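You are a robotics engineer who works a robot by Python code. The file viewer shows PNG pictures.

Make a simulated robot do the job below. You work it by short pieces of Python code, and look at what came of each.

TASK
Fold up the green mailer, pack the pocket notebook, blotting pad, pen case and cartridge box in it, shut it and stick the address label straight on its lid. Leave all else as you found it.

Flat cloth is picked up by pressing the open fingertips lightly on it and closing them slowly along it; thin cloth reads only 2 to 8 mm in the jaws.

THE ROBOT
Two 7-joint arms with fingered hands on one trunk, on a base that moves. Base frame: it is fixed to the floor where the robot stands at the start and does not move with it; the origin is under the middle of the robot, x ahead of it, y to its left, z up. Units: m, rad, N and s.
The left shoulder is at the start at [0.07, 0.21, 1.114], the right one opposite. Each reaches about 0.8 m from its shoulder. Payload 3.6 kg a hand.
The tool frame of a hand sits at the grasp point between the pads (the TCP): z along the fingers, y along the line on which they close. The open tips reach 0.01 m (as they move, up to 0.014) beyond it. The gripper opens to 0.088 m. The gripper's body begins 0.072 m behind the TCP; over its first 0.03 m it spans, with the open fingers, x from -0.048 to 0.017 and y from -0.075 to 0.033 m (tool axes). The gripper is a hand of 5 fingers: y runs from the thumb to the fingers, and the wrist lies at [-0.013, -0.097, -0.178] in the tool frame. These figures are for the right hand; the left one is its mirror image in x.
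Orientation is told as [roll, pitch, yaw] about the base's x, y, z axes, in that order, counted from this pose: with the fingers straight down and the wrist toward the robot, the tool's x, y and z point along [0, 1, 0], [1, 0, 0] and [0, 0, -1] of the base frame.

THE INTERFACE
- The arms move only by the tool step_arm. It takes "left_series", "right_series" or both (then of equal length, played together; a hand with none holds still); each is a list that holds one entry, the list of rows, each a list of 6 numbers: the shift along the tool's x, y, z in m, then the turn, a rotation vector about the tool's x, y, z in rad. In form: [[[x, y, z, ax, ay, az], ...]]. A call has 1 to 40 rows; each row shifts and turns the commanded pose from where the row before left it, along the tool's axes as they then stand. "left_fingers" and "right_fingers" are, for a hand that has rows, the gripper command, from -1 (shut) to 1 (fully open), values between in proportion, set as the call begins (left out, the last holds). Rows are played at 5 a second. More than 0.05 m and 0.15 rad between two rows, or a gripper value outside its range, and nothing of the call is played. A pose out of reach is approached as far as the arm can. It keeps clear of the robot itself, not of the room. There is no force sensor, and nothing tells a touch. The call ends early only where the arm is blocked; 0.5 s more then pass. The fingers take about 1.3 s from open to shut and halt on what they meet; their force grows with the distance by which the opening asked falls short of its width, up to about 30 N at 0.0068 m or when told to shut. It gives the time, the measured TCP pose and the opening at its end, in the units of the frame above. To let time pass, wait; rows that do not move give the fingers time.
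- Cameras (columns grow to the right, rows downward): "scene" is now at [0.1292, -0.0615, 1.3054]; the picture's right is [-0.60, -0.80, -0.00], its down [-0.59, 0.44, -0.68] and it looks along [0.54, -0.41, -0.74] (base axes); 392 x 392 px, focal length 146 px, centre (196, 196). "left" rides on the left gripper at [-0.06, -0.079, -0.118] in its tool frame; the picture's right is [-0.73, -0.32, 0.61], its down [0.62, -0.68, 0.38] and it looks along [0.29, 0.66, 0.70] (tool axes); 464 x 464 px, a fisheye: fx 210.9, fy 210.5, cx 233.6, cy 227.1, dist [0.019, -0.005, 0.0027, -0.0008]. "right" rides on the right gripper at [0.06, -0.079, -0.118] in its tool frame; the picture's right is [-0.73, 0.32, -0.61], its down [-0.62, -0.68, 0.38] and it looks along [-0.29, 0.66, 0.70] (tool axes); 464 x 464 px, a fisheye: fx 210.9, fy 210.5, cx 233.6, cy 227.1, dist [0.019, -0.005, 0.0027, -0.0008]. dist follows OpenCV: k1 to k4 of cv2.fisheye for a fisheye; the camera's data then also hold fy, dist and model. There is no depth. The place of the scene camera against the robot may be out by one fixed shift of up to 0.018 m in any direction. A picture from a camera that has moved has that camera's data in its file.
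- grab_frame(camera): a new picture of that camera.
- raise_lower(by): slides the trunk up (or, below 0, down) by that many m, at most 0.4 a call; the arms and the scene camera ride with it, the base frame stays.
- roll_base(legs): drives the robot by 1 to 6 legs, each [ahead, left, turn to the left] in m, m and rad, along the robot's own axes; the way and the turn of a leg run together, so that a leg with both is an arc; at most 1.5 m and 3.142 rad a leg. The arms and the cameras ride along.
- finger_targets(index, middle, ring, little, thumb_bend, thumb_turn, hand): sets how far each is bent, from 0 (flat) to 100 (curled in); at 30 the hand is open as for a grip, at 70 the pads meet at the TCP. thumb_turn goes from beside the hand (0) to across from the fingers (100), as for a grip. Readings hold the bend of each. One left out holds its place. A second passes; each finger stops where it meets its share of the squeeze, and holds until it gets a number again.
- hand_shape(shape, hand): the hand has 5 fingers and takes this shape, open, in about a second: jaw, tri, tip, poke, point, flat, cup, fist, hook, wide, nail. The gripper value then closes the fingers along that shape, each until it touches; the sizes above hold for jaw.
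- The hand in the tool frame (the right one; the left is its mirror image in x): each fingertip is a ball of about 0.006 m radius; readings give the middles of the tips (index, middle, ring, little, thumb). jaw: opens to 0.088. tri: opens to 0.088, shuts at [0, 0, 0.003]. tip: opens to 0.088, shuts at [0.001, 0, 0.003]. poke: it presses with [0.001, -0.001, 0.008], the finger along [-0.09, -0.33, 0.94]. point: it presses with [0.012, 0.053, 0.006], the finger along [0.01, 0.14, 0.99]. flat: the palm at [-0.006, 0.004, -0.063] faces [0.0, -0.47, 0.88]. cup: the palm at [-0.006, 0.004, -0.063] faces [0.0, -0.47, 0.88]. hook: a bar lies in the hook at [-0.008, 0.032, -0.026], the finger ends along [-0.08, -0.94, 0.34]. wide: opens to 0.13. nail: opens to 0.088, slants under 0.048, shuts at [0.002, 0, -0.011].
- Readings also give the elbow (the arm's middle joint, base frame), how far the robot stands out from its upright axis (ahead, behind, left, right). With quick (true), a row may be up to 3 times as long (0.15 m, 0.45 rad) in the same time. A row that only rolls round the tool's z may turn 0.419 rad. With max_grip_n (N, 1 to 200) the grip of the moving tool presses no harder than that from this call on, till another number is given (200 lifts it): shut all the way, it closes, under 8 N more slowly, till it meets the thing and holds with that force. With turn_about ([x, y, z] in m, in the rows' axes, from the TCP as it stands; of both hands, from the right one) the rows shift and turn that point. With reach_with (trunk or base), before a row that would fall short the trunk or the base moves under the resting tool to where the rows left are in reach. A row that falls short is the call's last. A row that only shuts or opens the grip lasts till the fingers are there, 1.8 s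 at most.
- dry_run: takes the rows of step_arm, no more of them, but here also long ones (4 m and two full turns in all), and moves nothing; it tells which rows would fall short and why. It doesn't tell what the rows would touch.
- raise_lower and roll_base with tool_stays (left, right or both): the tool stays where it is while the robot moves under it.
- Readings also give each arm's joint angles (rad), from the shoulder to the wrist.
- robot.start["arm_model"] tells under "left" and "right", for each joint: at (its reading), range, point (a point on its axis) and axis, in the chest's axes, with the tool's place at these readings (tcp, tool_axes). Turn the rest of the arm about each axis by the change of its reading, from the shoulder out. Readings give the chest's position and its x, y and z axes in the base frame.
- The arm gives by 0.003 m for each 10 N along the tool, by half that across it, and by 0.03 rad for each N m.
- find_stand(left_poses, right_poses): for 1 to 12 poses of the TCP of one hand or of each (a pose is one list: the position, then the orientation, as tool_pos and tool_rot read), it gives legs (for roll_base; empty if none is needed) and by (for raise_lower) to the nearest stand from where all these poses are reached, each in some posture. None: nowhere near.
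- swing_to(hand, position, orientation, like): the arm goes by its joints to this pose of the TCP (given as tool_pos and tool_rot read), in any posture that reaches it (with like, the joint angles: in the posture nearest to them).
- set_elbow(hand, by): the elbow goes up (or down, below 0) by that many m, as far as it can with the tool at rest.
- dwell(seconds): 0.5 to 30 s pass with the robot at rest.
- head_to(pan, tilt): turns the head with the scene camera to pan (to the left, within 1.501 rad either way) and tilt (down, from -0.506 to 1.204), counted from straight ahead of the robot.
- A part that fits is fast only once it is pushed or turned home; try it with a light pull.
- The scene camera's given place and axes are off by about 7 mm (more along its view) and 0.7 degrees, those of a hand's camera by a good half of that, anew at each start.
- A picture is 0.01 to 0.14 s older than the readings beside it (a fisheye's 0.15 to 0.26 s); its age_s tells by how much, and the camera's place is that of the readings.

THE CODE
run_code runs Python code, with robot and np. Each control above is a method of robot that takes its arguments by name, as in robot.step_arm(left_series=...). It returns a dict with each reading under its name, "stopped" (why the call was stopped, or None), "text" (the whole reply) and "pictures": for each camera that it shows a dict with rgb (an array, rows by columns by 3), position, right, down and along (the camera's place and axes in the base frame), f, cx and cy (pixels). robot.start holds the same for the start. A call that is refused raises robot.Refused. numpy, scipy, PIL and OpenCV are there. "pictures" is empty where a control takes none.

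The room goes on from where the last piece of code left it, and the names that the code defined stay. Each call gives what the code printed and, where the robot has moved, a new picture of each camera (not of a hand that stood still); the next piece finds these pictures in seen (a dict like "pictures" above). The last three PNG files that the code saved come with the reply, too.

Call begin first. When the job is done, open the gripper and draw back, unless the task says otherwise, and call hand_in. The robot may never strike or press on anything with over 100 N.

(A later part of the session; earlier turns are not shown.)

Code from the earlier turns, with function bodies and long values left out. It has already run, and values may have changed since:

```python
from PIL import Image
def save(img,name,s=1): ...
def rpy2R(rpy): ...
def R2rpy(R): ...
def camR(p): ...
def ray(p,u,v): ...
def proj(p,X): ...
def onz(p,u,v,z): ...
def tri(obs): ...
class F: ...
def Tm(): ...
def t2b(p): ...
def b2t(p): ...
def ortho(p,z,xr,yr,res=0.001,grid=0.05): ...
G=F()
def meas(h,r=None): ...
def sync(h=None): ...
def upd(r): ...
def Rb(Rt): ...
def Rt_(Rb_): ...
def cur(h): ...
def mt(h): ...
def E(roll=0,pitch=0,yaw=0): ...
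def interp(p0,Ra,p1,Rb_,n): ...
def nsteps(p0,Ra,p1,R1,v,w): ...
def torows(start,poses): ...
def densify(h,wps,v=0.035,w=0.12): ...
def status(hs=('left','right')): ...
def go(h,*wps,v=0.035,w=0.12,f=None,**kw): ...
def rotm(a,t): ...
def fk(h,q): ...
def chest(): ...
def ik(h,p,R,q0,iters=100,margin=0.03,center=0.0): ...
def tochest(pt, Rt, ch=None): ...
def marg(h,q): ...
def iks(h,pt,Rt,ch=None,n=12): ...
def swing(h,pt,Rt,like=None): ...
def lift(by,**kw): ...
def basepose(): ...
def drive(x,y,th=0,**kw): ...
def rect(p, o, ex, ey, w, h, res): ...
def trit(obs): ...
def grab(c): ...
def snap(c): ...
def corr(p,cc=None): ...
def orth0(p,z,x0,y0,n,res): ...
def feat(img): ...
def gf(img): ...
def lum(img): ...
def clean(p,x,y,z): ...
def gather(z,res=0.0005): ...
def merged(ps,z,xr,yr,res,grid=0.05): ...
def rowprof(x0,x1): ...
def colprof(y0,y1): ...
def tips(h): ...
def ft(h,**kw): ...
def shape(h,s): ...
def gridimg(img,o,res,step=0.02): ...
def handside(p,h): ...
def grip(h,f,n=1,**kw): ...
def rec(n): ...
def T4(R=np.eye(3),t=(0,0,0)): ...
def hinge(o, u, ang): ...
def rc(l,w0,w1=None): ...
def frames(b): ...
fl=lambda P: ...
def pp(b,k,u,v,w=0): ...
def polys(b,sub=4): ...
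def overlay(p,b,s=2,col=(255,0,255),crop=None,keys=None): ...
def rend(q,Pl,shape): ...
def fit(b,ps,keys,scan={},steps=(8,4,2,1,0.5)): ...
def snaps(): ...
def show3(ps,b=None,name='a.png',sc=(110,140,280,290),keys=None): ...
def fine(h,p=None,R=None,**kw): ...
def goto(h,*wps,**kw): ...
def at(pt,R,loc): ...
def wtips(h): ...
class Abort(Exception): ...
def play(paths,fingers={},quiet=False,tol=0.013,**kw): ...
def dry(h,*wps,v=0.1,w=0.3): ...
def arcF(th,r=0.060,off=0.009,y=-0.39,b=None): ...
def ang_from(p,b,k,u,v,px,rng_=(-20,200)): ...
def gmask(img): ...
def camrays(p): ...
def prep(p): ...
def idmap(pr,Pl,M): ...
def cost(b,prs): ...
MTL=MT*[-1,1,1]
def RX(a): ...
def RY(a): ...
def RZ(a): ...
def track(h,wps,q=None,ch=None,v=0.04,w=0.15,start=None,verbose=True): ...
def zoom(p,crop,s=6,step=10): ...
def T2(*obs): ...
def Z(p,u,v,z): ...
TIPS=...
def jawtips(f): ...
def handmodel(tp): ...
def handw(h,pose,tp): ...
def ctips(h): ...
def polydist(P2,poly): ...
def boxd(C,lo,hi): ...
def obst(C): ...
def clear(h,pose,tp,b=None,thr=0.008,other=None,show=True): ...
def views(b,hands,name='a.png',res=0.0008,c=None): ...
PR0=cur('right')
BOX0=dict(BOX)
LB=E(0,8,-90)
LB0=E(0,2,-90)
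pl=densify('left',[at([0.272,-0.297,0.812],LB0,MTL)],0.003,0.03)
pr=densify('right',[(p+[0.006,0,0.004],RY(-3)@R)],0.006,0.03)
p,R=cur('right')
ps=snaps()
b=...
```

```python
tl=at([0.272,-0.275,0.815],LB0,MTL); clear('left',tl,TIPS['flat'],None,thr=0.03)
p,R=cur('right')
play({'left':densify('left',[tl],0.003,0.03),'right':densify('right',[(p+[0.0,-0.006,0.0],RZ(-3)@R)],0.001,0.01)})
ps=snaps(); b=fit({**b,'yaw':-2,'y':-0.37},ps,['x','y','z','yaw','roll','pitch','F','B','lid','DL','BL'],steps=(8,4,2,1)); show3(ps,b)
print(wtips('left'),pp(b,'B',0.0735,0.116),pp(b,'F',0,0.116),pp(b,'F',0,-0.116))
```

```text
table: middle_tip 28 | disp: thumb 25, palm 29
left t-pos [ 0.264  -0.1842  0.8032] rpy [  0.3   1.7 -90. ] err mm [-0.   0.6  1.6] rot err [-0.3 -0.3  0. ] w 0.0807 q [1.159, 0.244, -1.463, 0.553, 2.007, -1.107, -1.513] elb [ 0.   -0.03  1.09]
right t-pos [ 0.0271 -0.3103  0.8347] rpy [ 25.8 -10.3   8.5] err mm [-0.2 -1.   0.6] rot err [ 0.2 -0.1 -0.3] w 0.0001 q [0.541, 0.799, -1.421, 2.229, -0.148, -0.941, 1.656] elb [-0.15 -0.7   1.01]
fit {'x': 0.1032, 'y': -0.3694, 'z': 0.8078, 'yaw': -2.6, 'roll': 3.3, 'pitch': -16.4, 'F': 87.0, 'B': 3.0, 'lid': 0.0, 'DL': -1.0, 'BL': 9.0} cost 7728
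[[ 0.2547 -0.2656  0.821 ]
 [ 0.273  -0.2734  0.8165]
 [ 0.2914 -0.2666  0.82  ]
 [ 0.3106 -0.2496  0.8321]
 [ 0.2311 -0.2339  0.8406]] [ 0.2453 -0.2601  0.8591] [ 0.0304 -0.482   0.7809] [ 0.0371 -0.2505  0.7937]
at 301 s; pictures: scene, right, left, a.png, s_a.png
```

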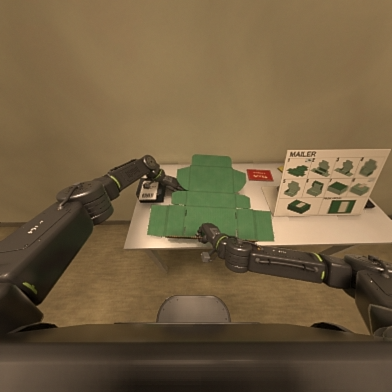

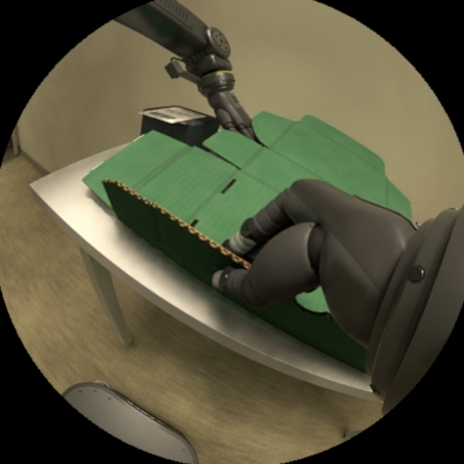

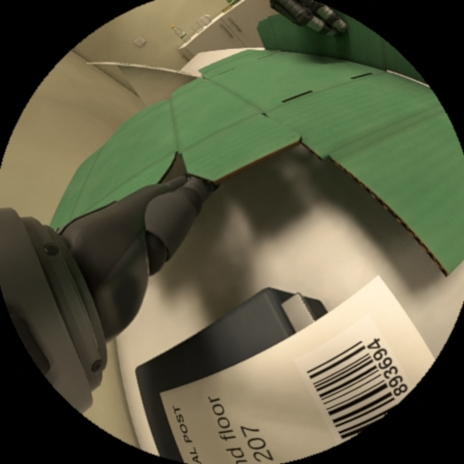

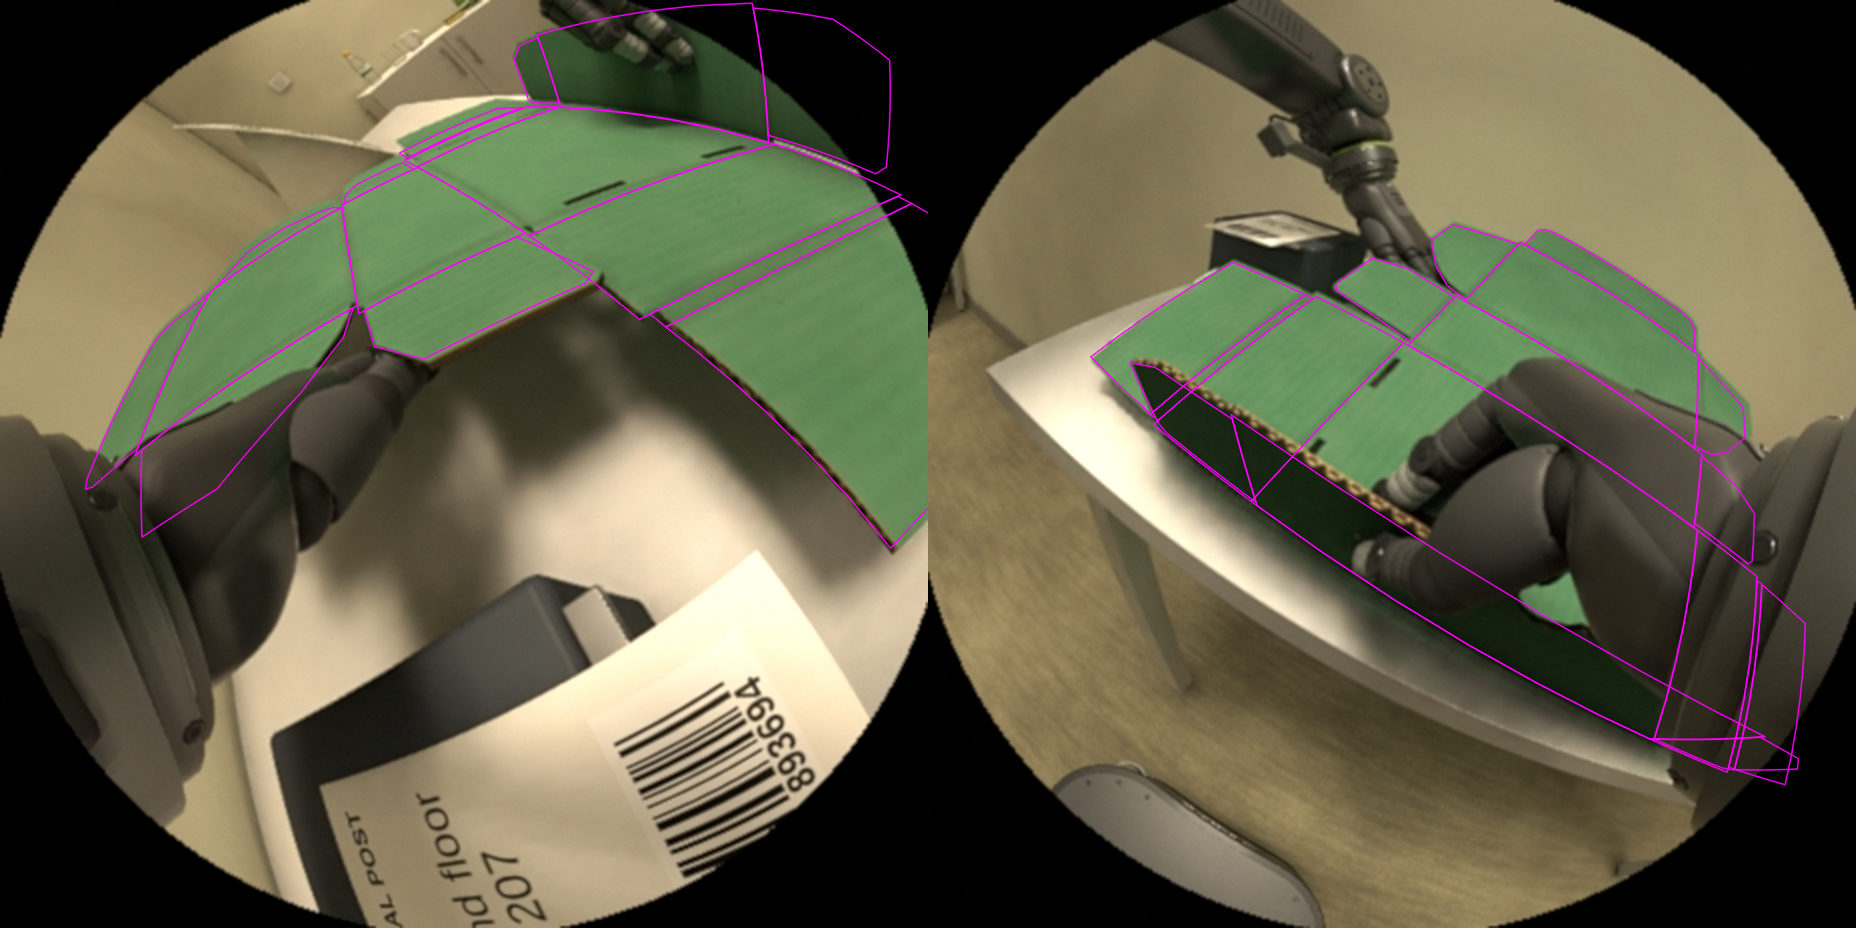

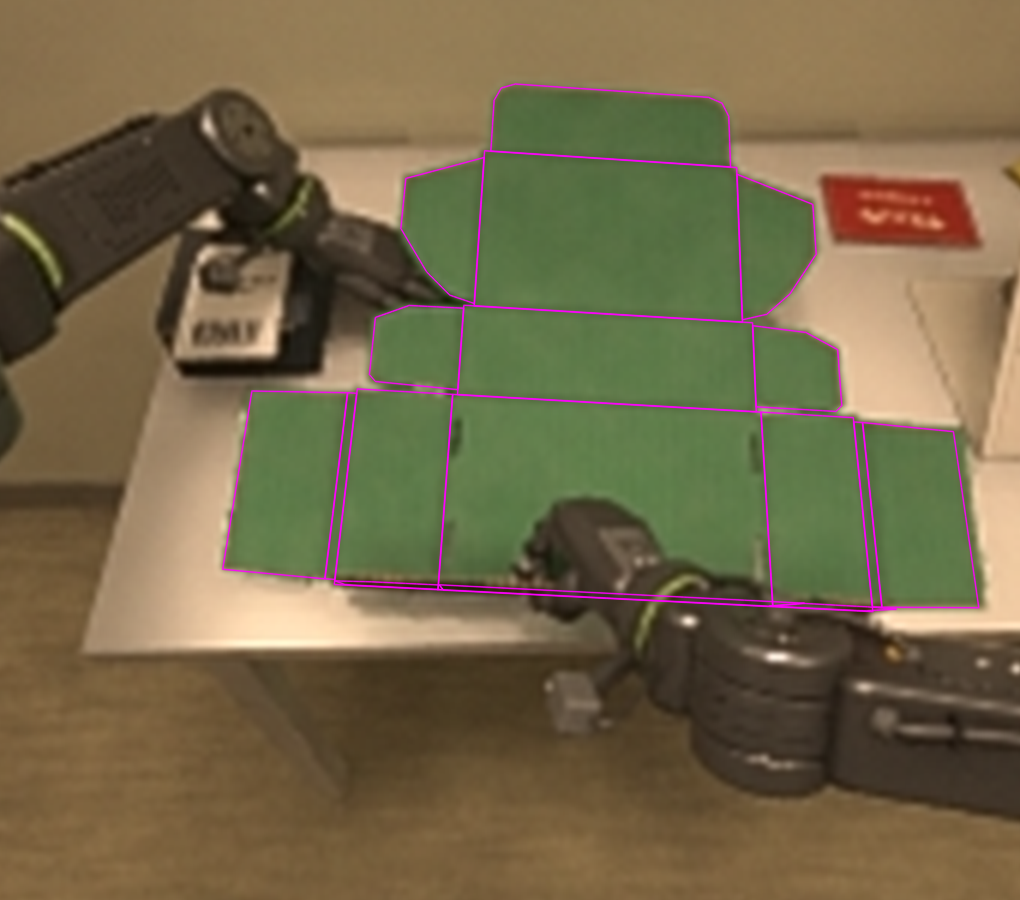

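```python
p,R=cur('right')
go('right',(p+[0.001,0,-0.006],R),v=0.003,quiet=True)
grip('right',0.1,n=3)
p,R=cur('right')
go('right',(p+[-0.005,-0.015,0.07],R),v=0.012)
shape('right','jaw')
RPIN=E(0,0,80)
wps=[([0.04,-0.38,0.93],E(10,-5,35)),([0.08,-0.352,0.90],RPIN)]
if dry('right',*wps): goto('right',*wps,f=0.6,max_grip_n=200)
ps=snaps(); b=fit({**b,'roll':1,'z':b['z']-0.004},ps,['x','y','z','yaw','roll','pitch','F','B','lid','DL','BL'],steps=(8,4,2,1)); show3(ps,b)
print(wtips('left'),pp(b,'B',0.0735,0.116),pp(b,'F',0,0.116),pp(b,'F',0,-0.116))
```

```text
right t-pos [ 0.0217 -0.325   0.8993] rpy [ 25.7 -10.3   8.8] err mm [-1.6 -0.7  1.2] rot err [ 0. -0. -0.] w 0.0476 q [0.639, 0.892, -1.377, 2.429, 0.019, -1.058, 1.606] elb [-0.14 -0.72  1.04]
5 rows: ['every row is in reach']
right t-pos [ 0.0805 -0.3528  0.8995] rpy [-0.1 -0.1 80.2] err mm [ 0.5 -0.8 -0.5] rot err [ 0.  -0.1  0.2] w 0.0728 q [1.307, 0.827, -1.681, 1.995, 1.442, -0.74, -0.278] elb [-0.05 -0.7   1.14]
fit {'x': 0.1008, 'y': -0.379, 'z': 0.817, 'yaw': -1.4, 'roll': 7.0, 'pitch': -8.0, 'F': 85.0, 'B': 3.0, 'lid': 0.0, 'DL': 0.0, 'BL': 5.0} cost 10231
[[ 0.2549 -0.2657  0.821 ]
 [ 0.2731 -0.2736  0.8165]
 [ 0.2916 -0.2668  0.82  ]
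 [ 0.3107 -0.2498  0.8321]
 [ 0.2295 -0.233   0.8421]] [ 0.2455 -0.2678  0.8551] [ 0.0282 -0.4924  0.7929] [ 0.0299 -0.2621  0.8209]
at 311 s; pictures: scene, right, a.png, s_a.png
```

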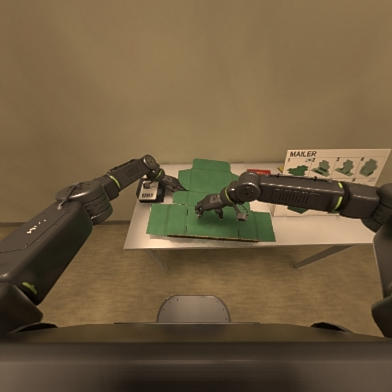

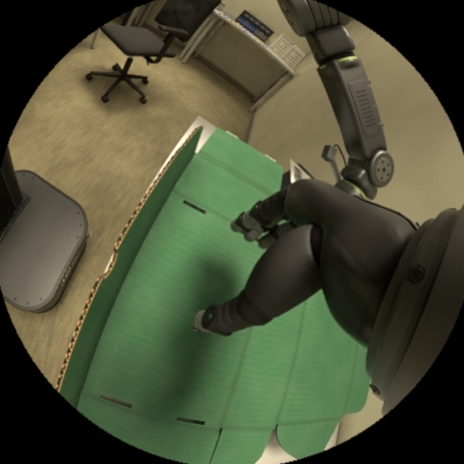

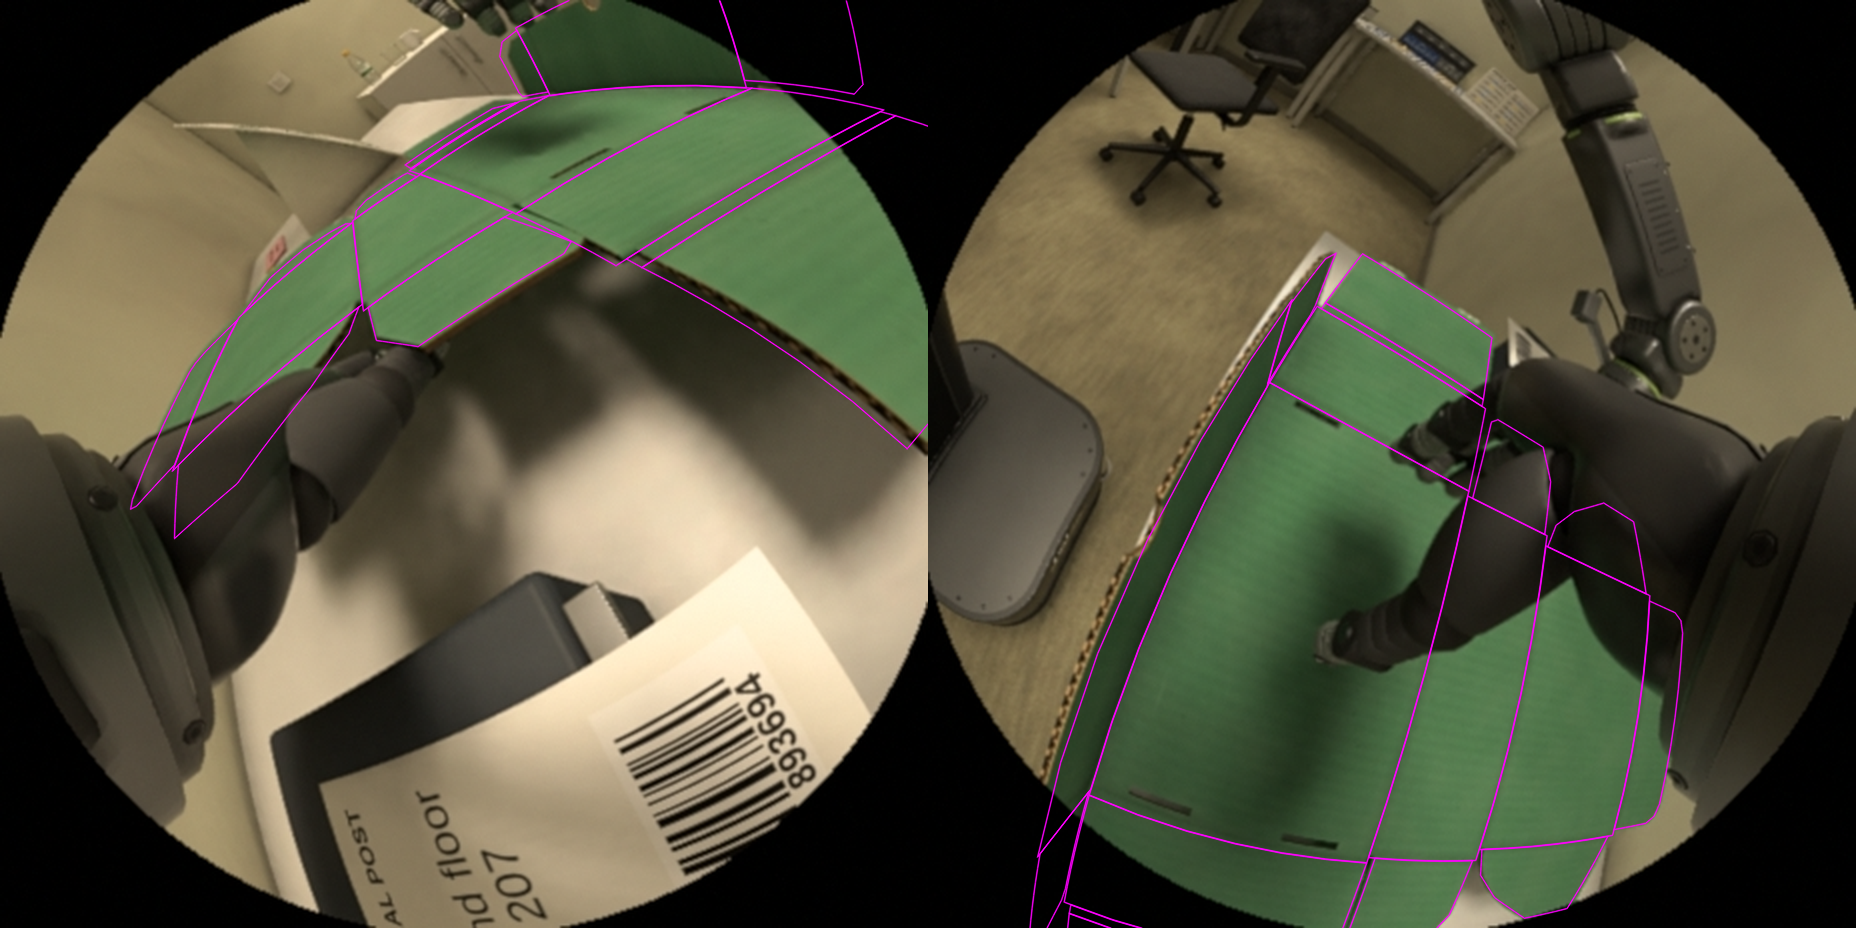

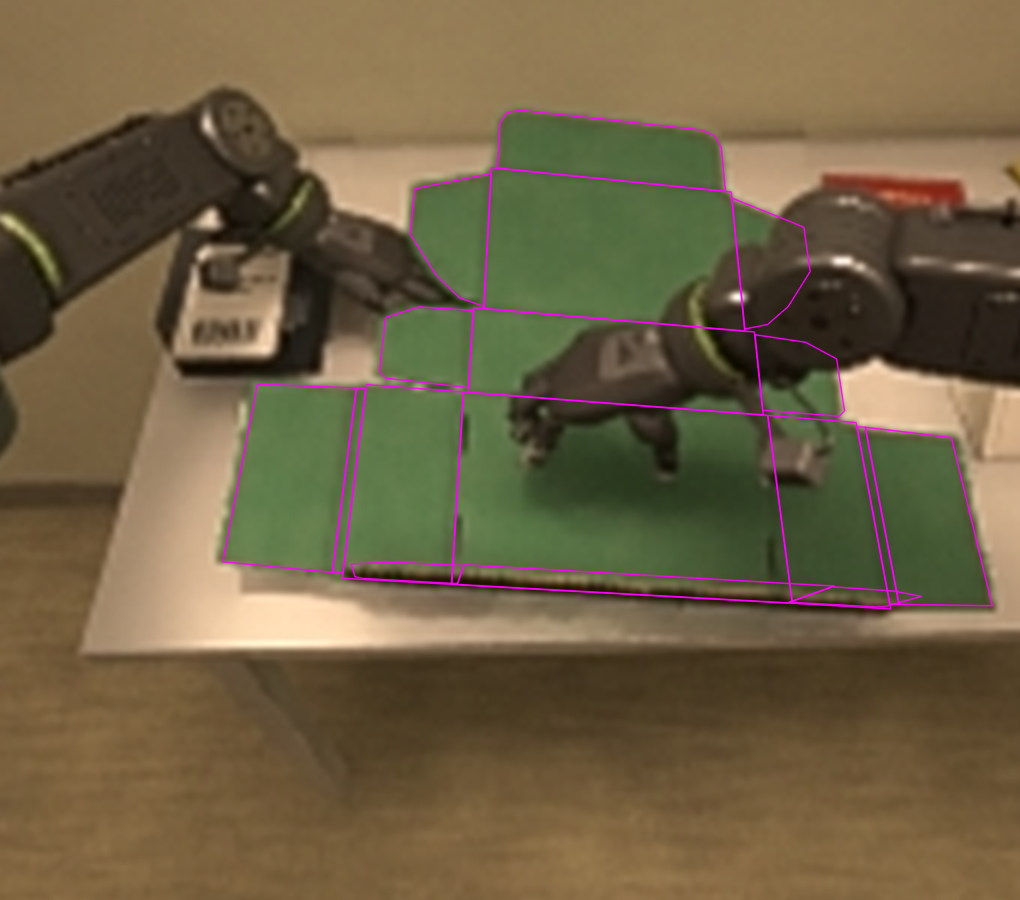

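```python
goto('right',([0.079,-0.355,0.845],RPIN),v=0.015)
go('right',([0.079,-0.355,0.7875],RPIN),v=0.005)
print(wtips('right'),G.r['right_bend'],G.r['left_bend'])
ps=snaps(); b=fit({**b,'roll':0,'pitch':0,'z':0.782,'B':25,'lid':8,'DL':10,'F':80},ps,['x','y','yaw','F','B','lid','DL','BL','pitch','roll'],steps=(8,4,2,1)); show3(ps,b)
print(wtips('left'),pp(b,'B',0.0735,0.116),pp(b,'F',0,0.116),pp(b,'F',0,-0.116))
```

```text
right t-pos [ 0.0783 -0.3558  0.8422] rpy [ 0.  0. 80.] err mm [-0.7 -0.8 -2.8] rot err [-0. -0.  0.] w 0.0728 q [1.196, 0.796, -1.716, 1.906, 1.377, -0.654, -0.333] elb [-0.06 -0.7   1.12]
right t-pos [ 0.0812 -0.3525  0.7958] rpy [-0.6 -1.3 79.9] err mm [2.2 2.5 8.3] rot err [ 1.1 -0.8 -0.1] w 0.0708 q [1.108, 0.745, -1.752, 1.778, 1.372, -0.538, -0.426] elb [-0.06 -0.68  1.09]
[[ 0.0839 -0.3083  0.7938]
 [ 0.0983 -0.3137  0.7945]
 [ 0.1116 -0.3165  0.7964]
 [ 0.1234 -0.3181  0.8104]
 [ 0.0733 -0.3948  0.7918]] [36.0, 39.0, 38.0, 38.0, 37.0, 98.0] [1.0, 0.0, 0.0, 0.0, 70.0, 0.0]
fit {'x': 0.1092, 'y': -0.3784, 'yaw': -1.4, 'F': 88.0, 'B': 25.0, 'lid': 12.0, 'DL': -29.0, 'BL': 26.0, 'pitch': 2.4, 'roll': 1.2} cost 26997
[[ 0.2545 -0.2642  0.8193]
 [ 0.274  -0.2729  0.8169]
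 [ 0.2919 -0.2663  0.8196]
 [ 0.311  -0.2494  0.8319]
 [ 0.2307 -0.2322  0.8395]] [ 0.2524 -0.2665  0.8096] [ 0.0339 -0.4926  0.7826] [ 0.0397 -0.2607  0.7875]
at 317 s; pictures: scene, right, left, a.png, s_a.png
```

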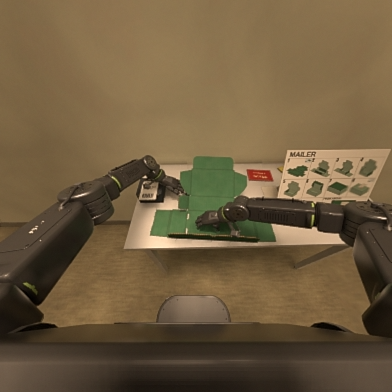

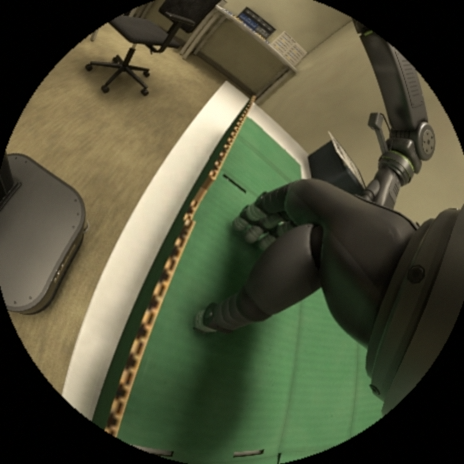

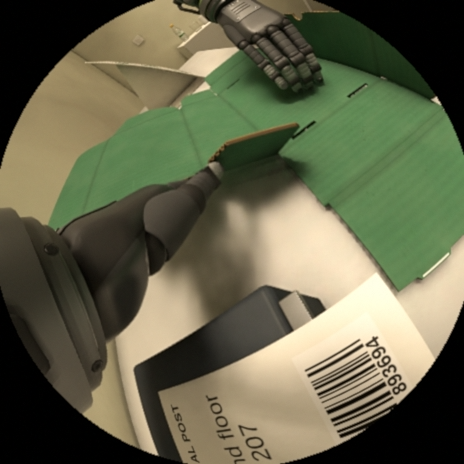

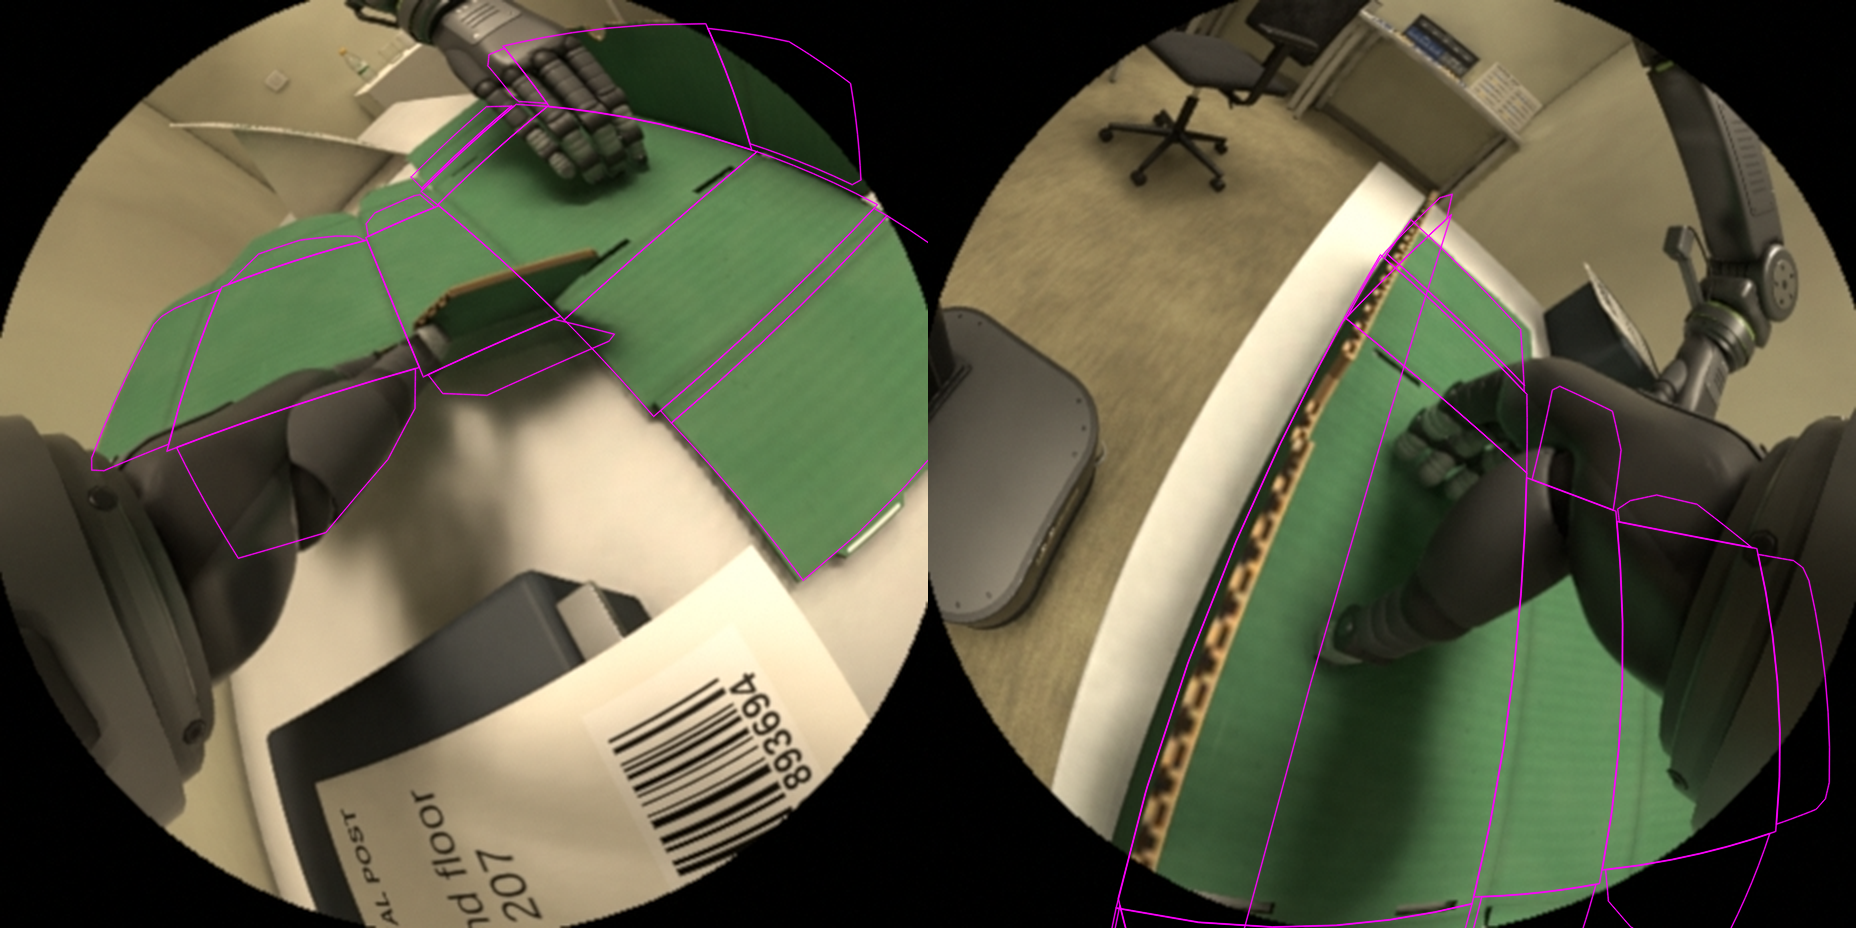

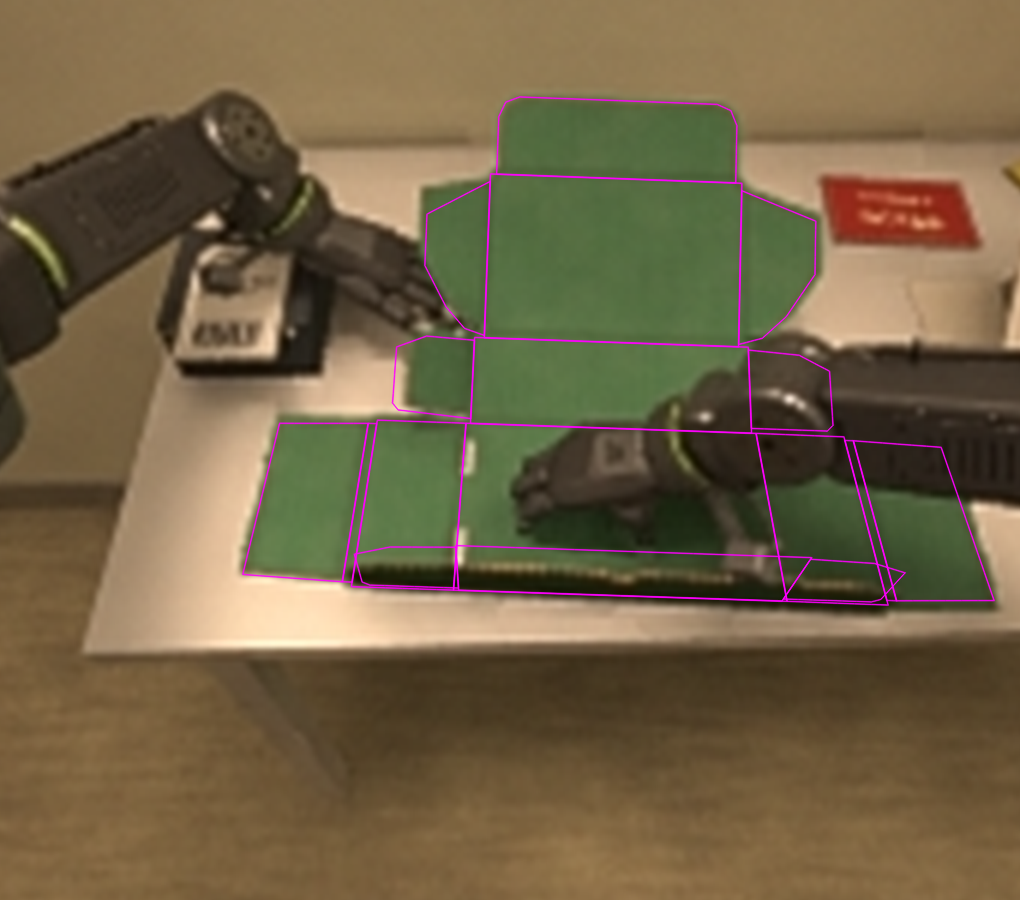

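```python
def prep(p,_old=prep):
    pr=_old(p); return pr
b=fit({**b,'roll':0,'pitch':-2,'z':0.785,'B':22,'lid':12,'DL':8,'F':78,'BL':55},ps,['x','y','z','yaw','F','B','lid','BL','pitch','roll'],steps=(4,2,1))
b=fit(b,ps[:1],['DL','lid','B'],steps=(4,2,1)); show3(ps,b)
print(pp(b,'B',0.0735,0.116))
clear('left',mt('left'),ctips('left'),b,thr=0.01); clear('right',mt('right'),ctips('right'),b,thr=0.01)
views(b,[('left',mt('left'),ctips('left')),('right',mt('right'),ctips('right'))],'b.png',res=0.0006,c=[0.2,-0.3,0.86])
```

```text
fit {'x': 0.1116, 'y': -0.3796, 'z': 0.785, 'yaw': -1.4, 'F': 78.0, 'B': 24.0, 'lid': 5.0, 'BL': 47.0, 'pitch': -2.0, 'roll': 0.6} cost 27622
fit {'DL': 4.0, 'lid': -3.0, 'B': 21.0} cost 1879
[ 0.2545 -0.2673  0.8175]
B: index_tip -4, index 3 | BL: index_tip -5, thumb_tip -5, index -2, thumb 1 | lid: middle_tip -2, middle -1, index_tip 4, ring_tip 5 | DL: middle -8, little -8, ring -7, index_tip -3
table: thumb_tip 5, index_tip 7, middle_tip 8, ring_tip 10 | base: thumb_tip 1, index_tip 2, middle_tip 3, ring_tip 4
at 317 s; pictures: a.png, s_a.png, b.png
```

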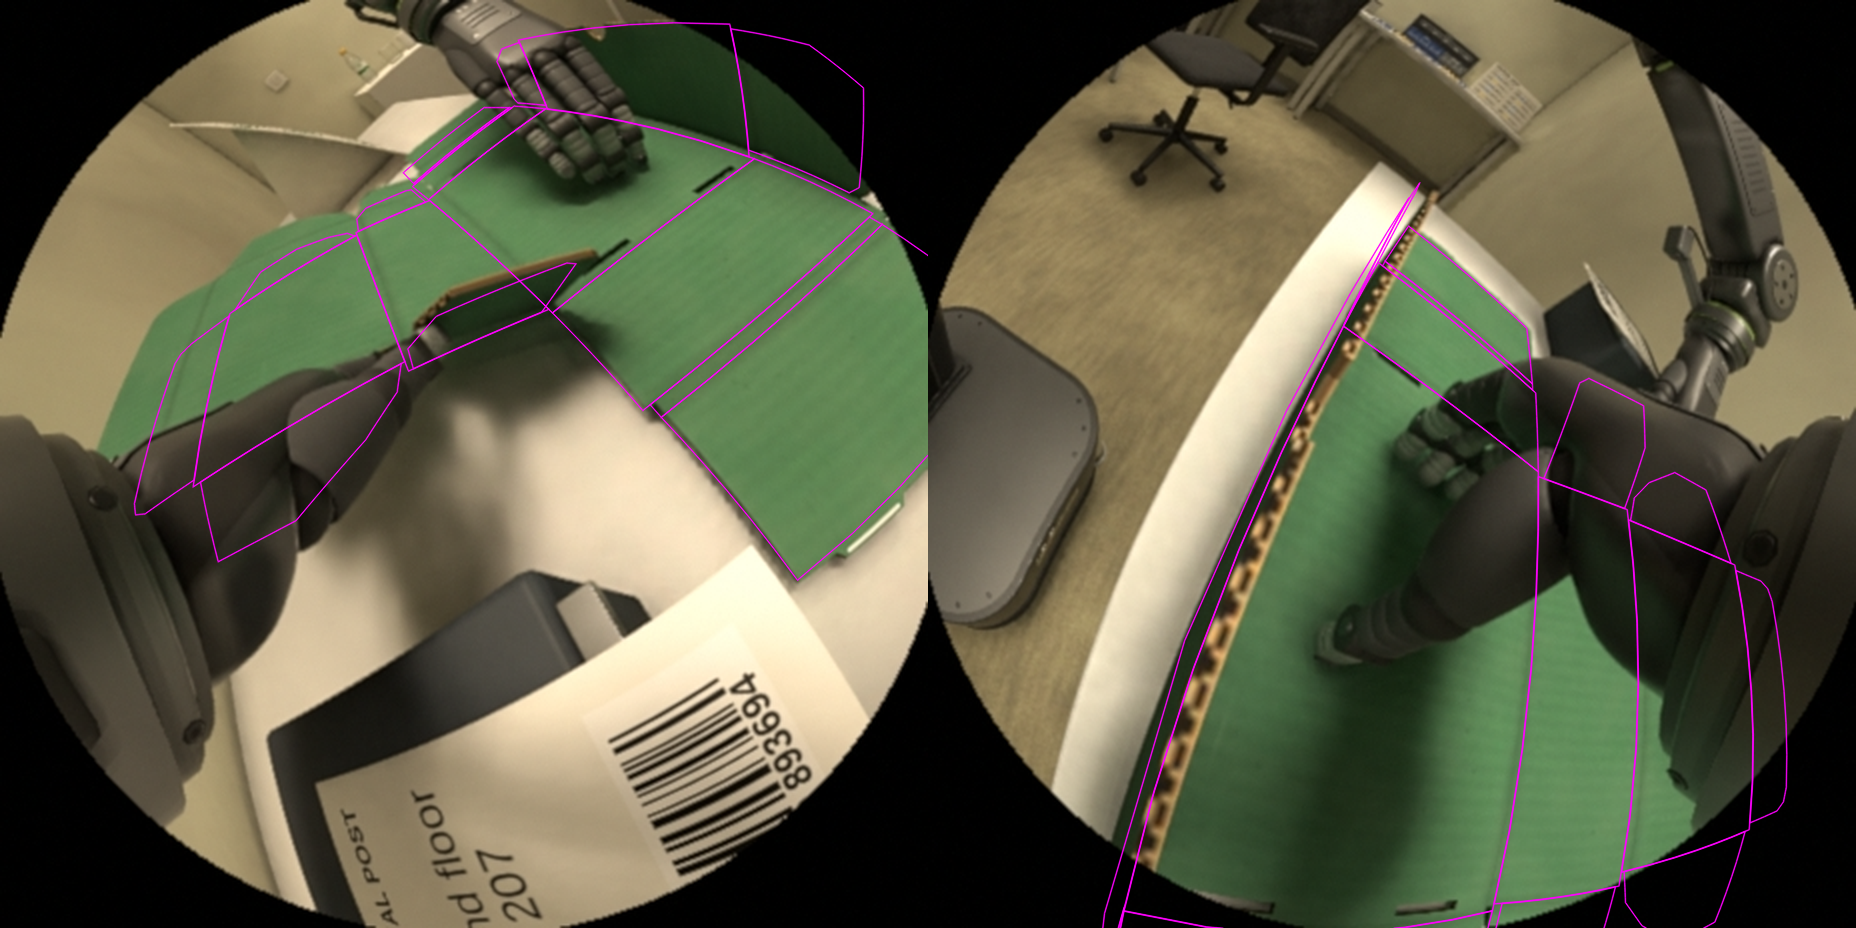

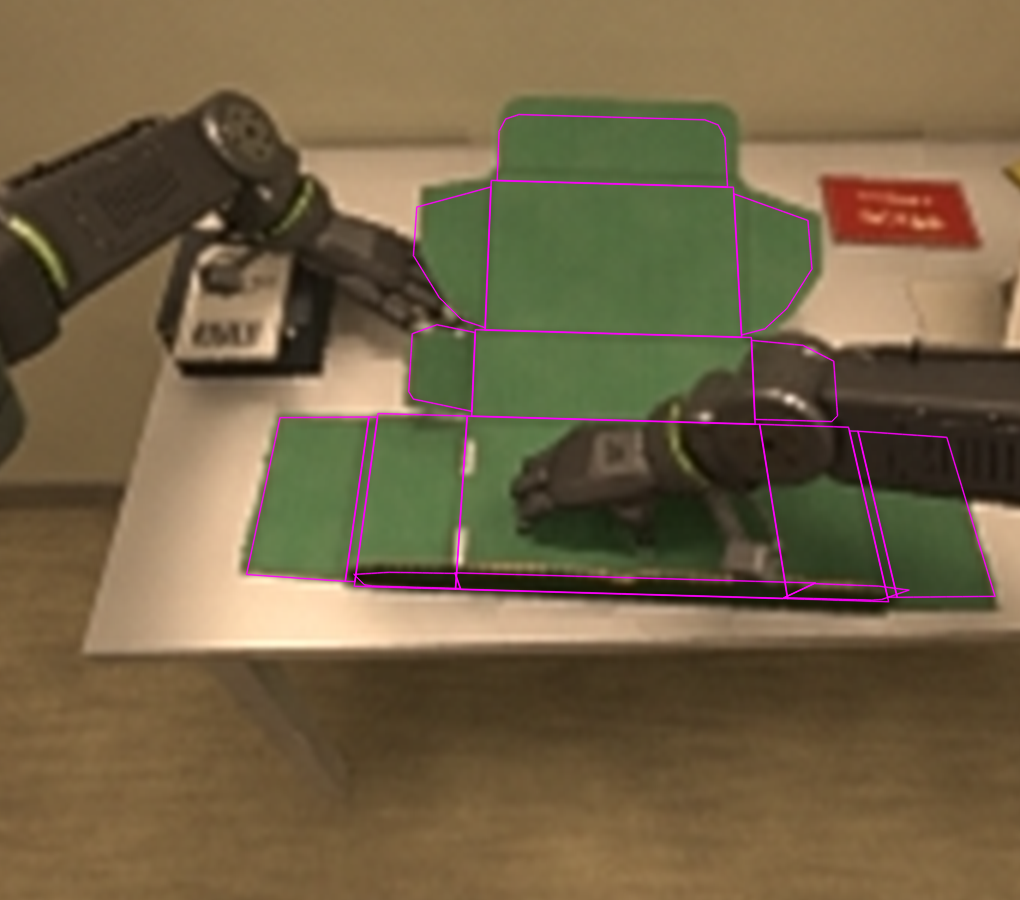

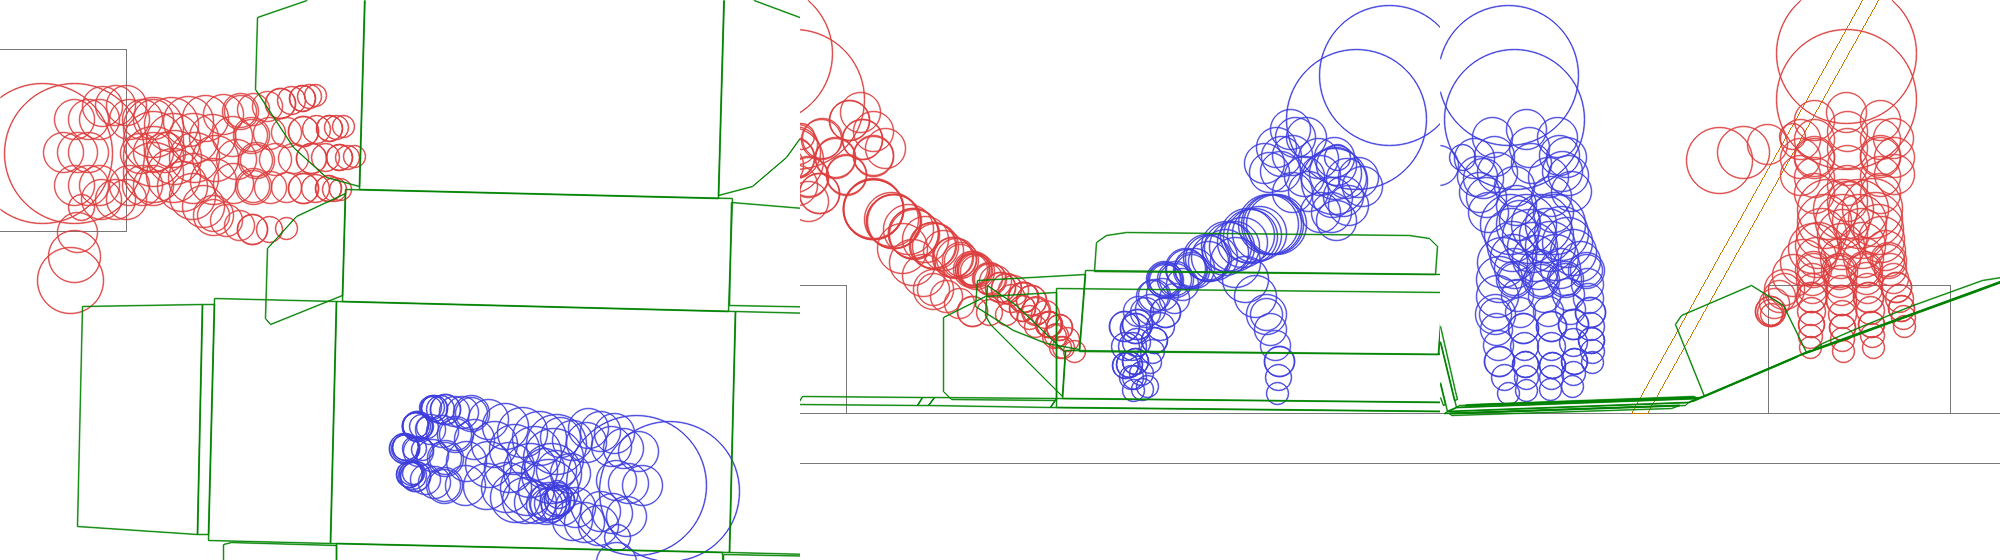

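```python
b.update(B=25,lid=8,DL=25)
pr=prep(ps[0]); Image.fromarray(np.dstack([pr['g']*255,pr['g']*255,pr['W']*120]).astype(np.uint8)[140:290,110:280]).resize((850,750),0).save('b.png'); print(ps[0]['rgb'][170,212],ps[0]['rgb'][185,212],ps[0]['rgb'][225,165])
fd=LB0@np.array([0,0.85,0.52]); fd/=np.linalg.norm(fd)
LR=rotm(fd,np.radians(20))@LB0
print('index rel',(LR@np.array([-0.0104,0.0815,-0.0206])-LR@MTL))
wps=[at([0.274,-0.274,0.8155],LR,MTL),at([0.266,-0.305,0.822],LR,MTL)]
for w_ in wps: clear('left',w_,ctips('left'),None,thr=0.03)
if dry('left',*wps):
    go('left',*wps,v=0.005,w=0.05)
    ps=snaps(); show3(ps,b); print(wtips('left')); status(['right'])
```

```text
[ 87 109  66] [ 87 112  67] [ 93 121  73]
index rel [-0.017   0.0115 -0.0008]
table: index_tip 27, middle_tip 30 | disp: thumb 20, palm 27
clear
3 rows: ['every row is in reach']
left t-pos [ 0.2812 -0.212   0.8113] rpy [ 16.6   3.3 -99.8] err mm [1.9 3.3 1.9] rot err [-0.2  0.   0.5] w 0.0 q [1.159, 0.314, -1.504, 0.794, 1.946, -0.89, -1.651] elb [ 0.   -0.01  1.09]
[[ 0.2542 -0.2868  0.8204]
 [ 0.2693 -0.3007  0.8242]
 [ 0.2876 -0.2976  0.8327]
 [ 0.3053 -0.2841  0.8502]
 [ 0.2278 -0.2539  0.8367]]
right t-pos [ 0.0775 -0.354   0.7931] rpy [ 0.1 -0.5 80.3] err mm [-1.5  1.   5.6] rot err [0.5 0.  0.3] w 0.0668 q [1.11, 0.742, -1.756, 1.775, 1.384, -0.553, -0.429] elb [-0.06 -0.68  1.09]
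at 321 s; pictures: scene, right, left, b.png, a.png, s_a.png
```

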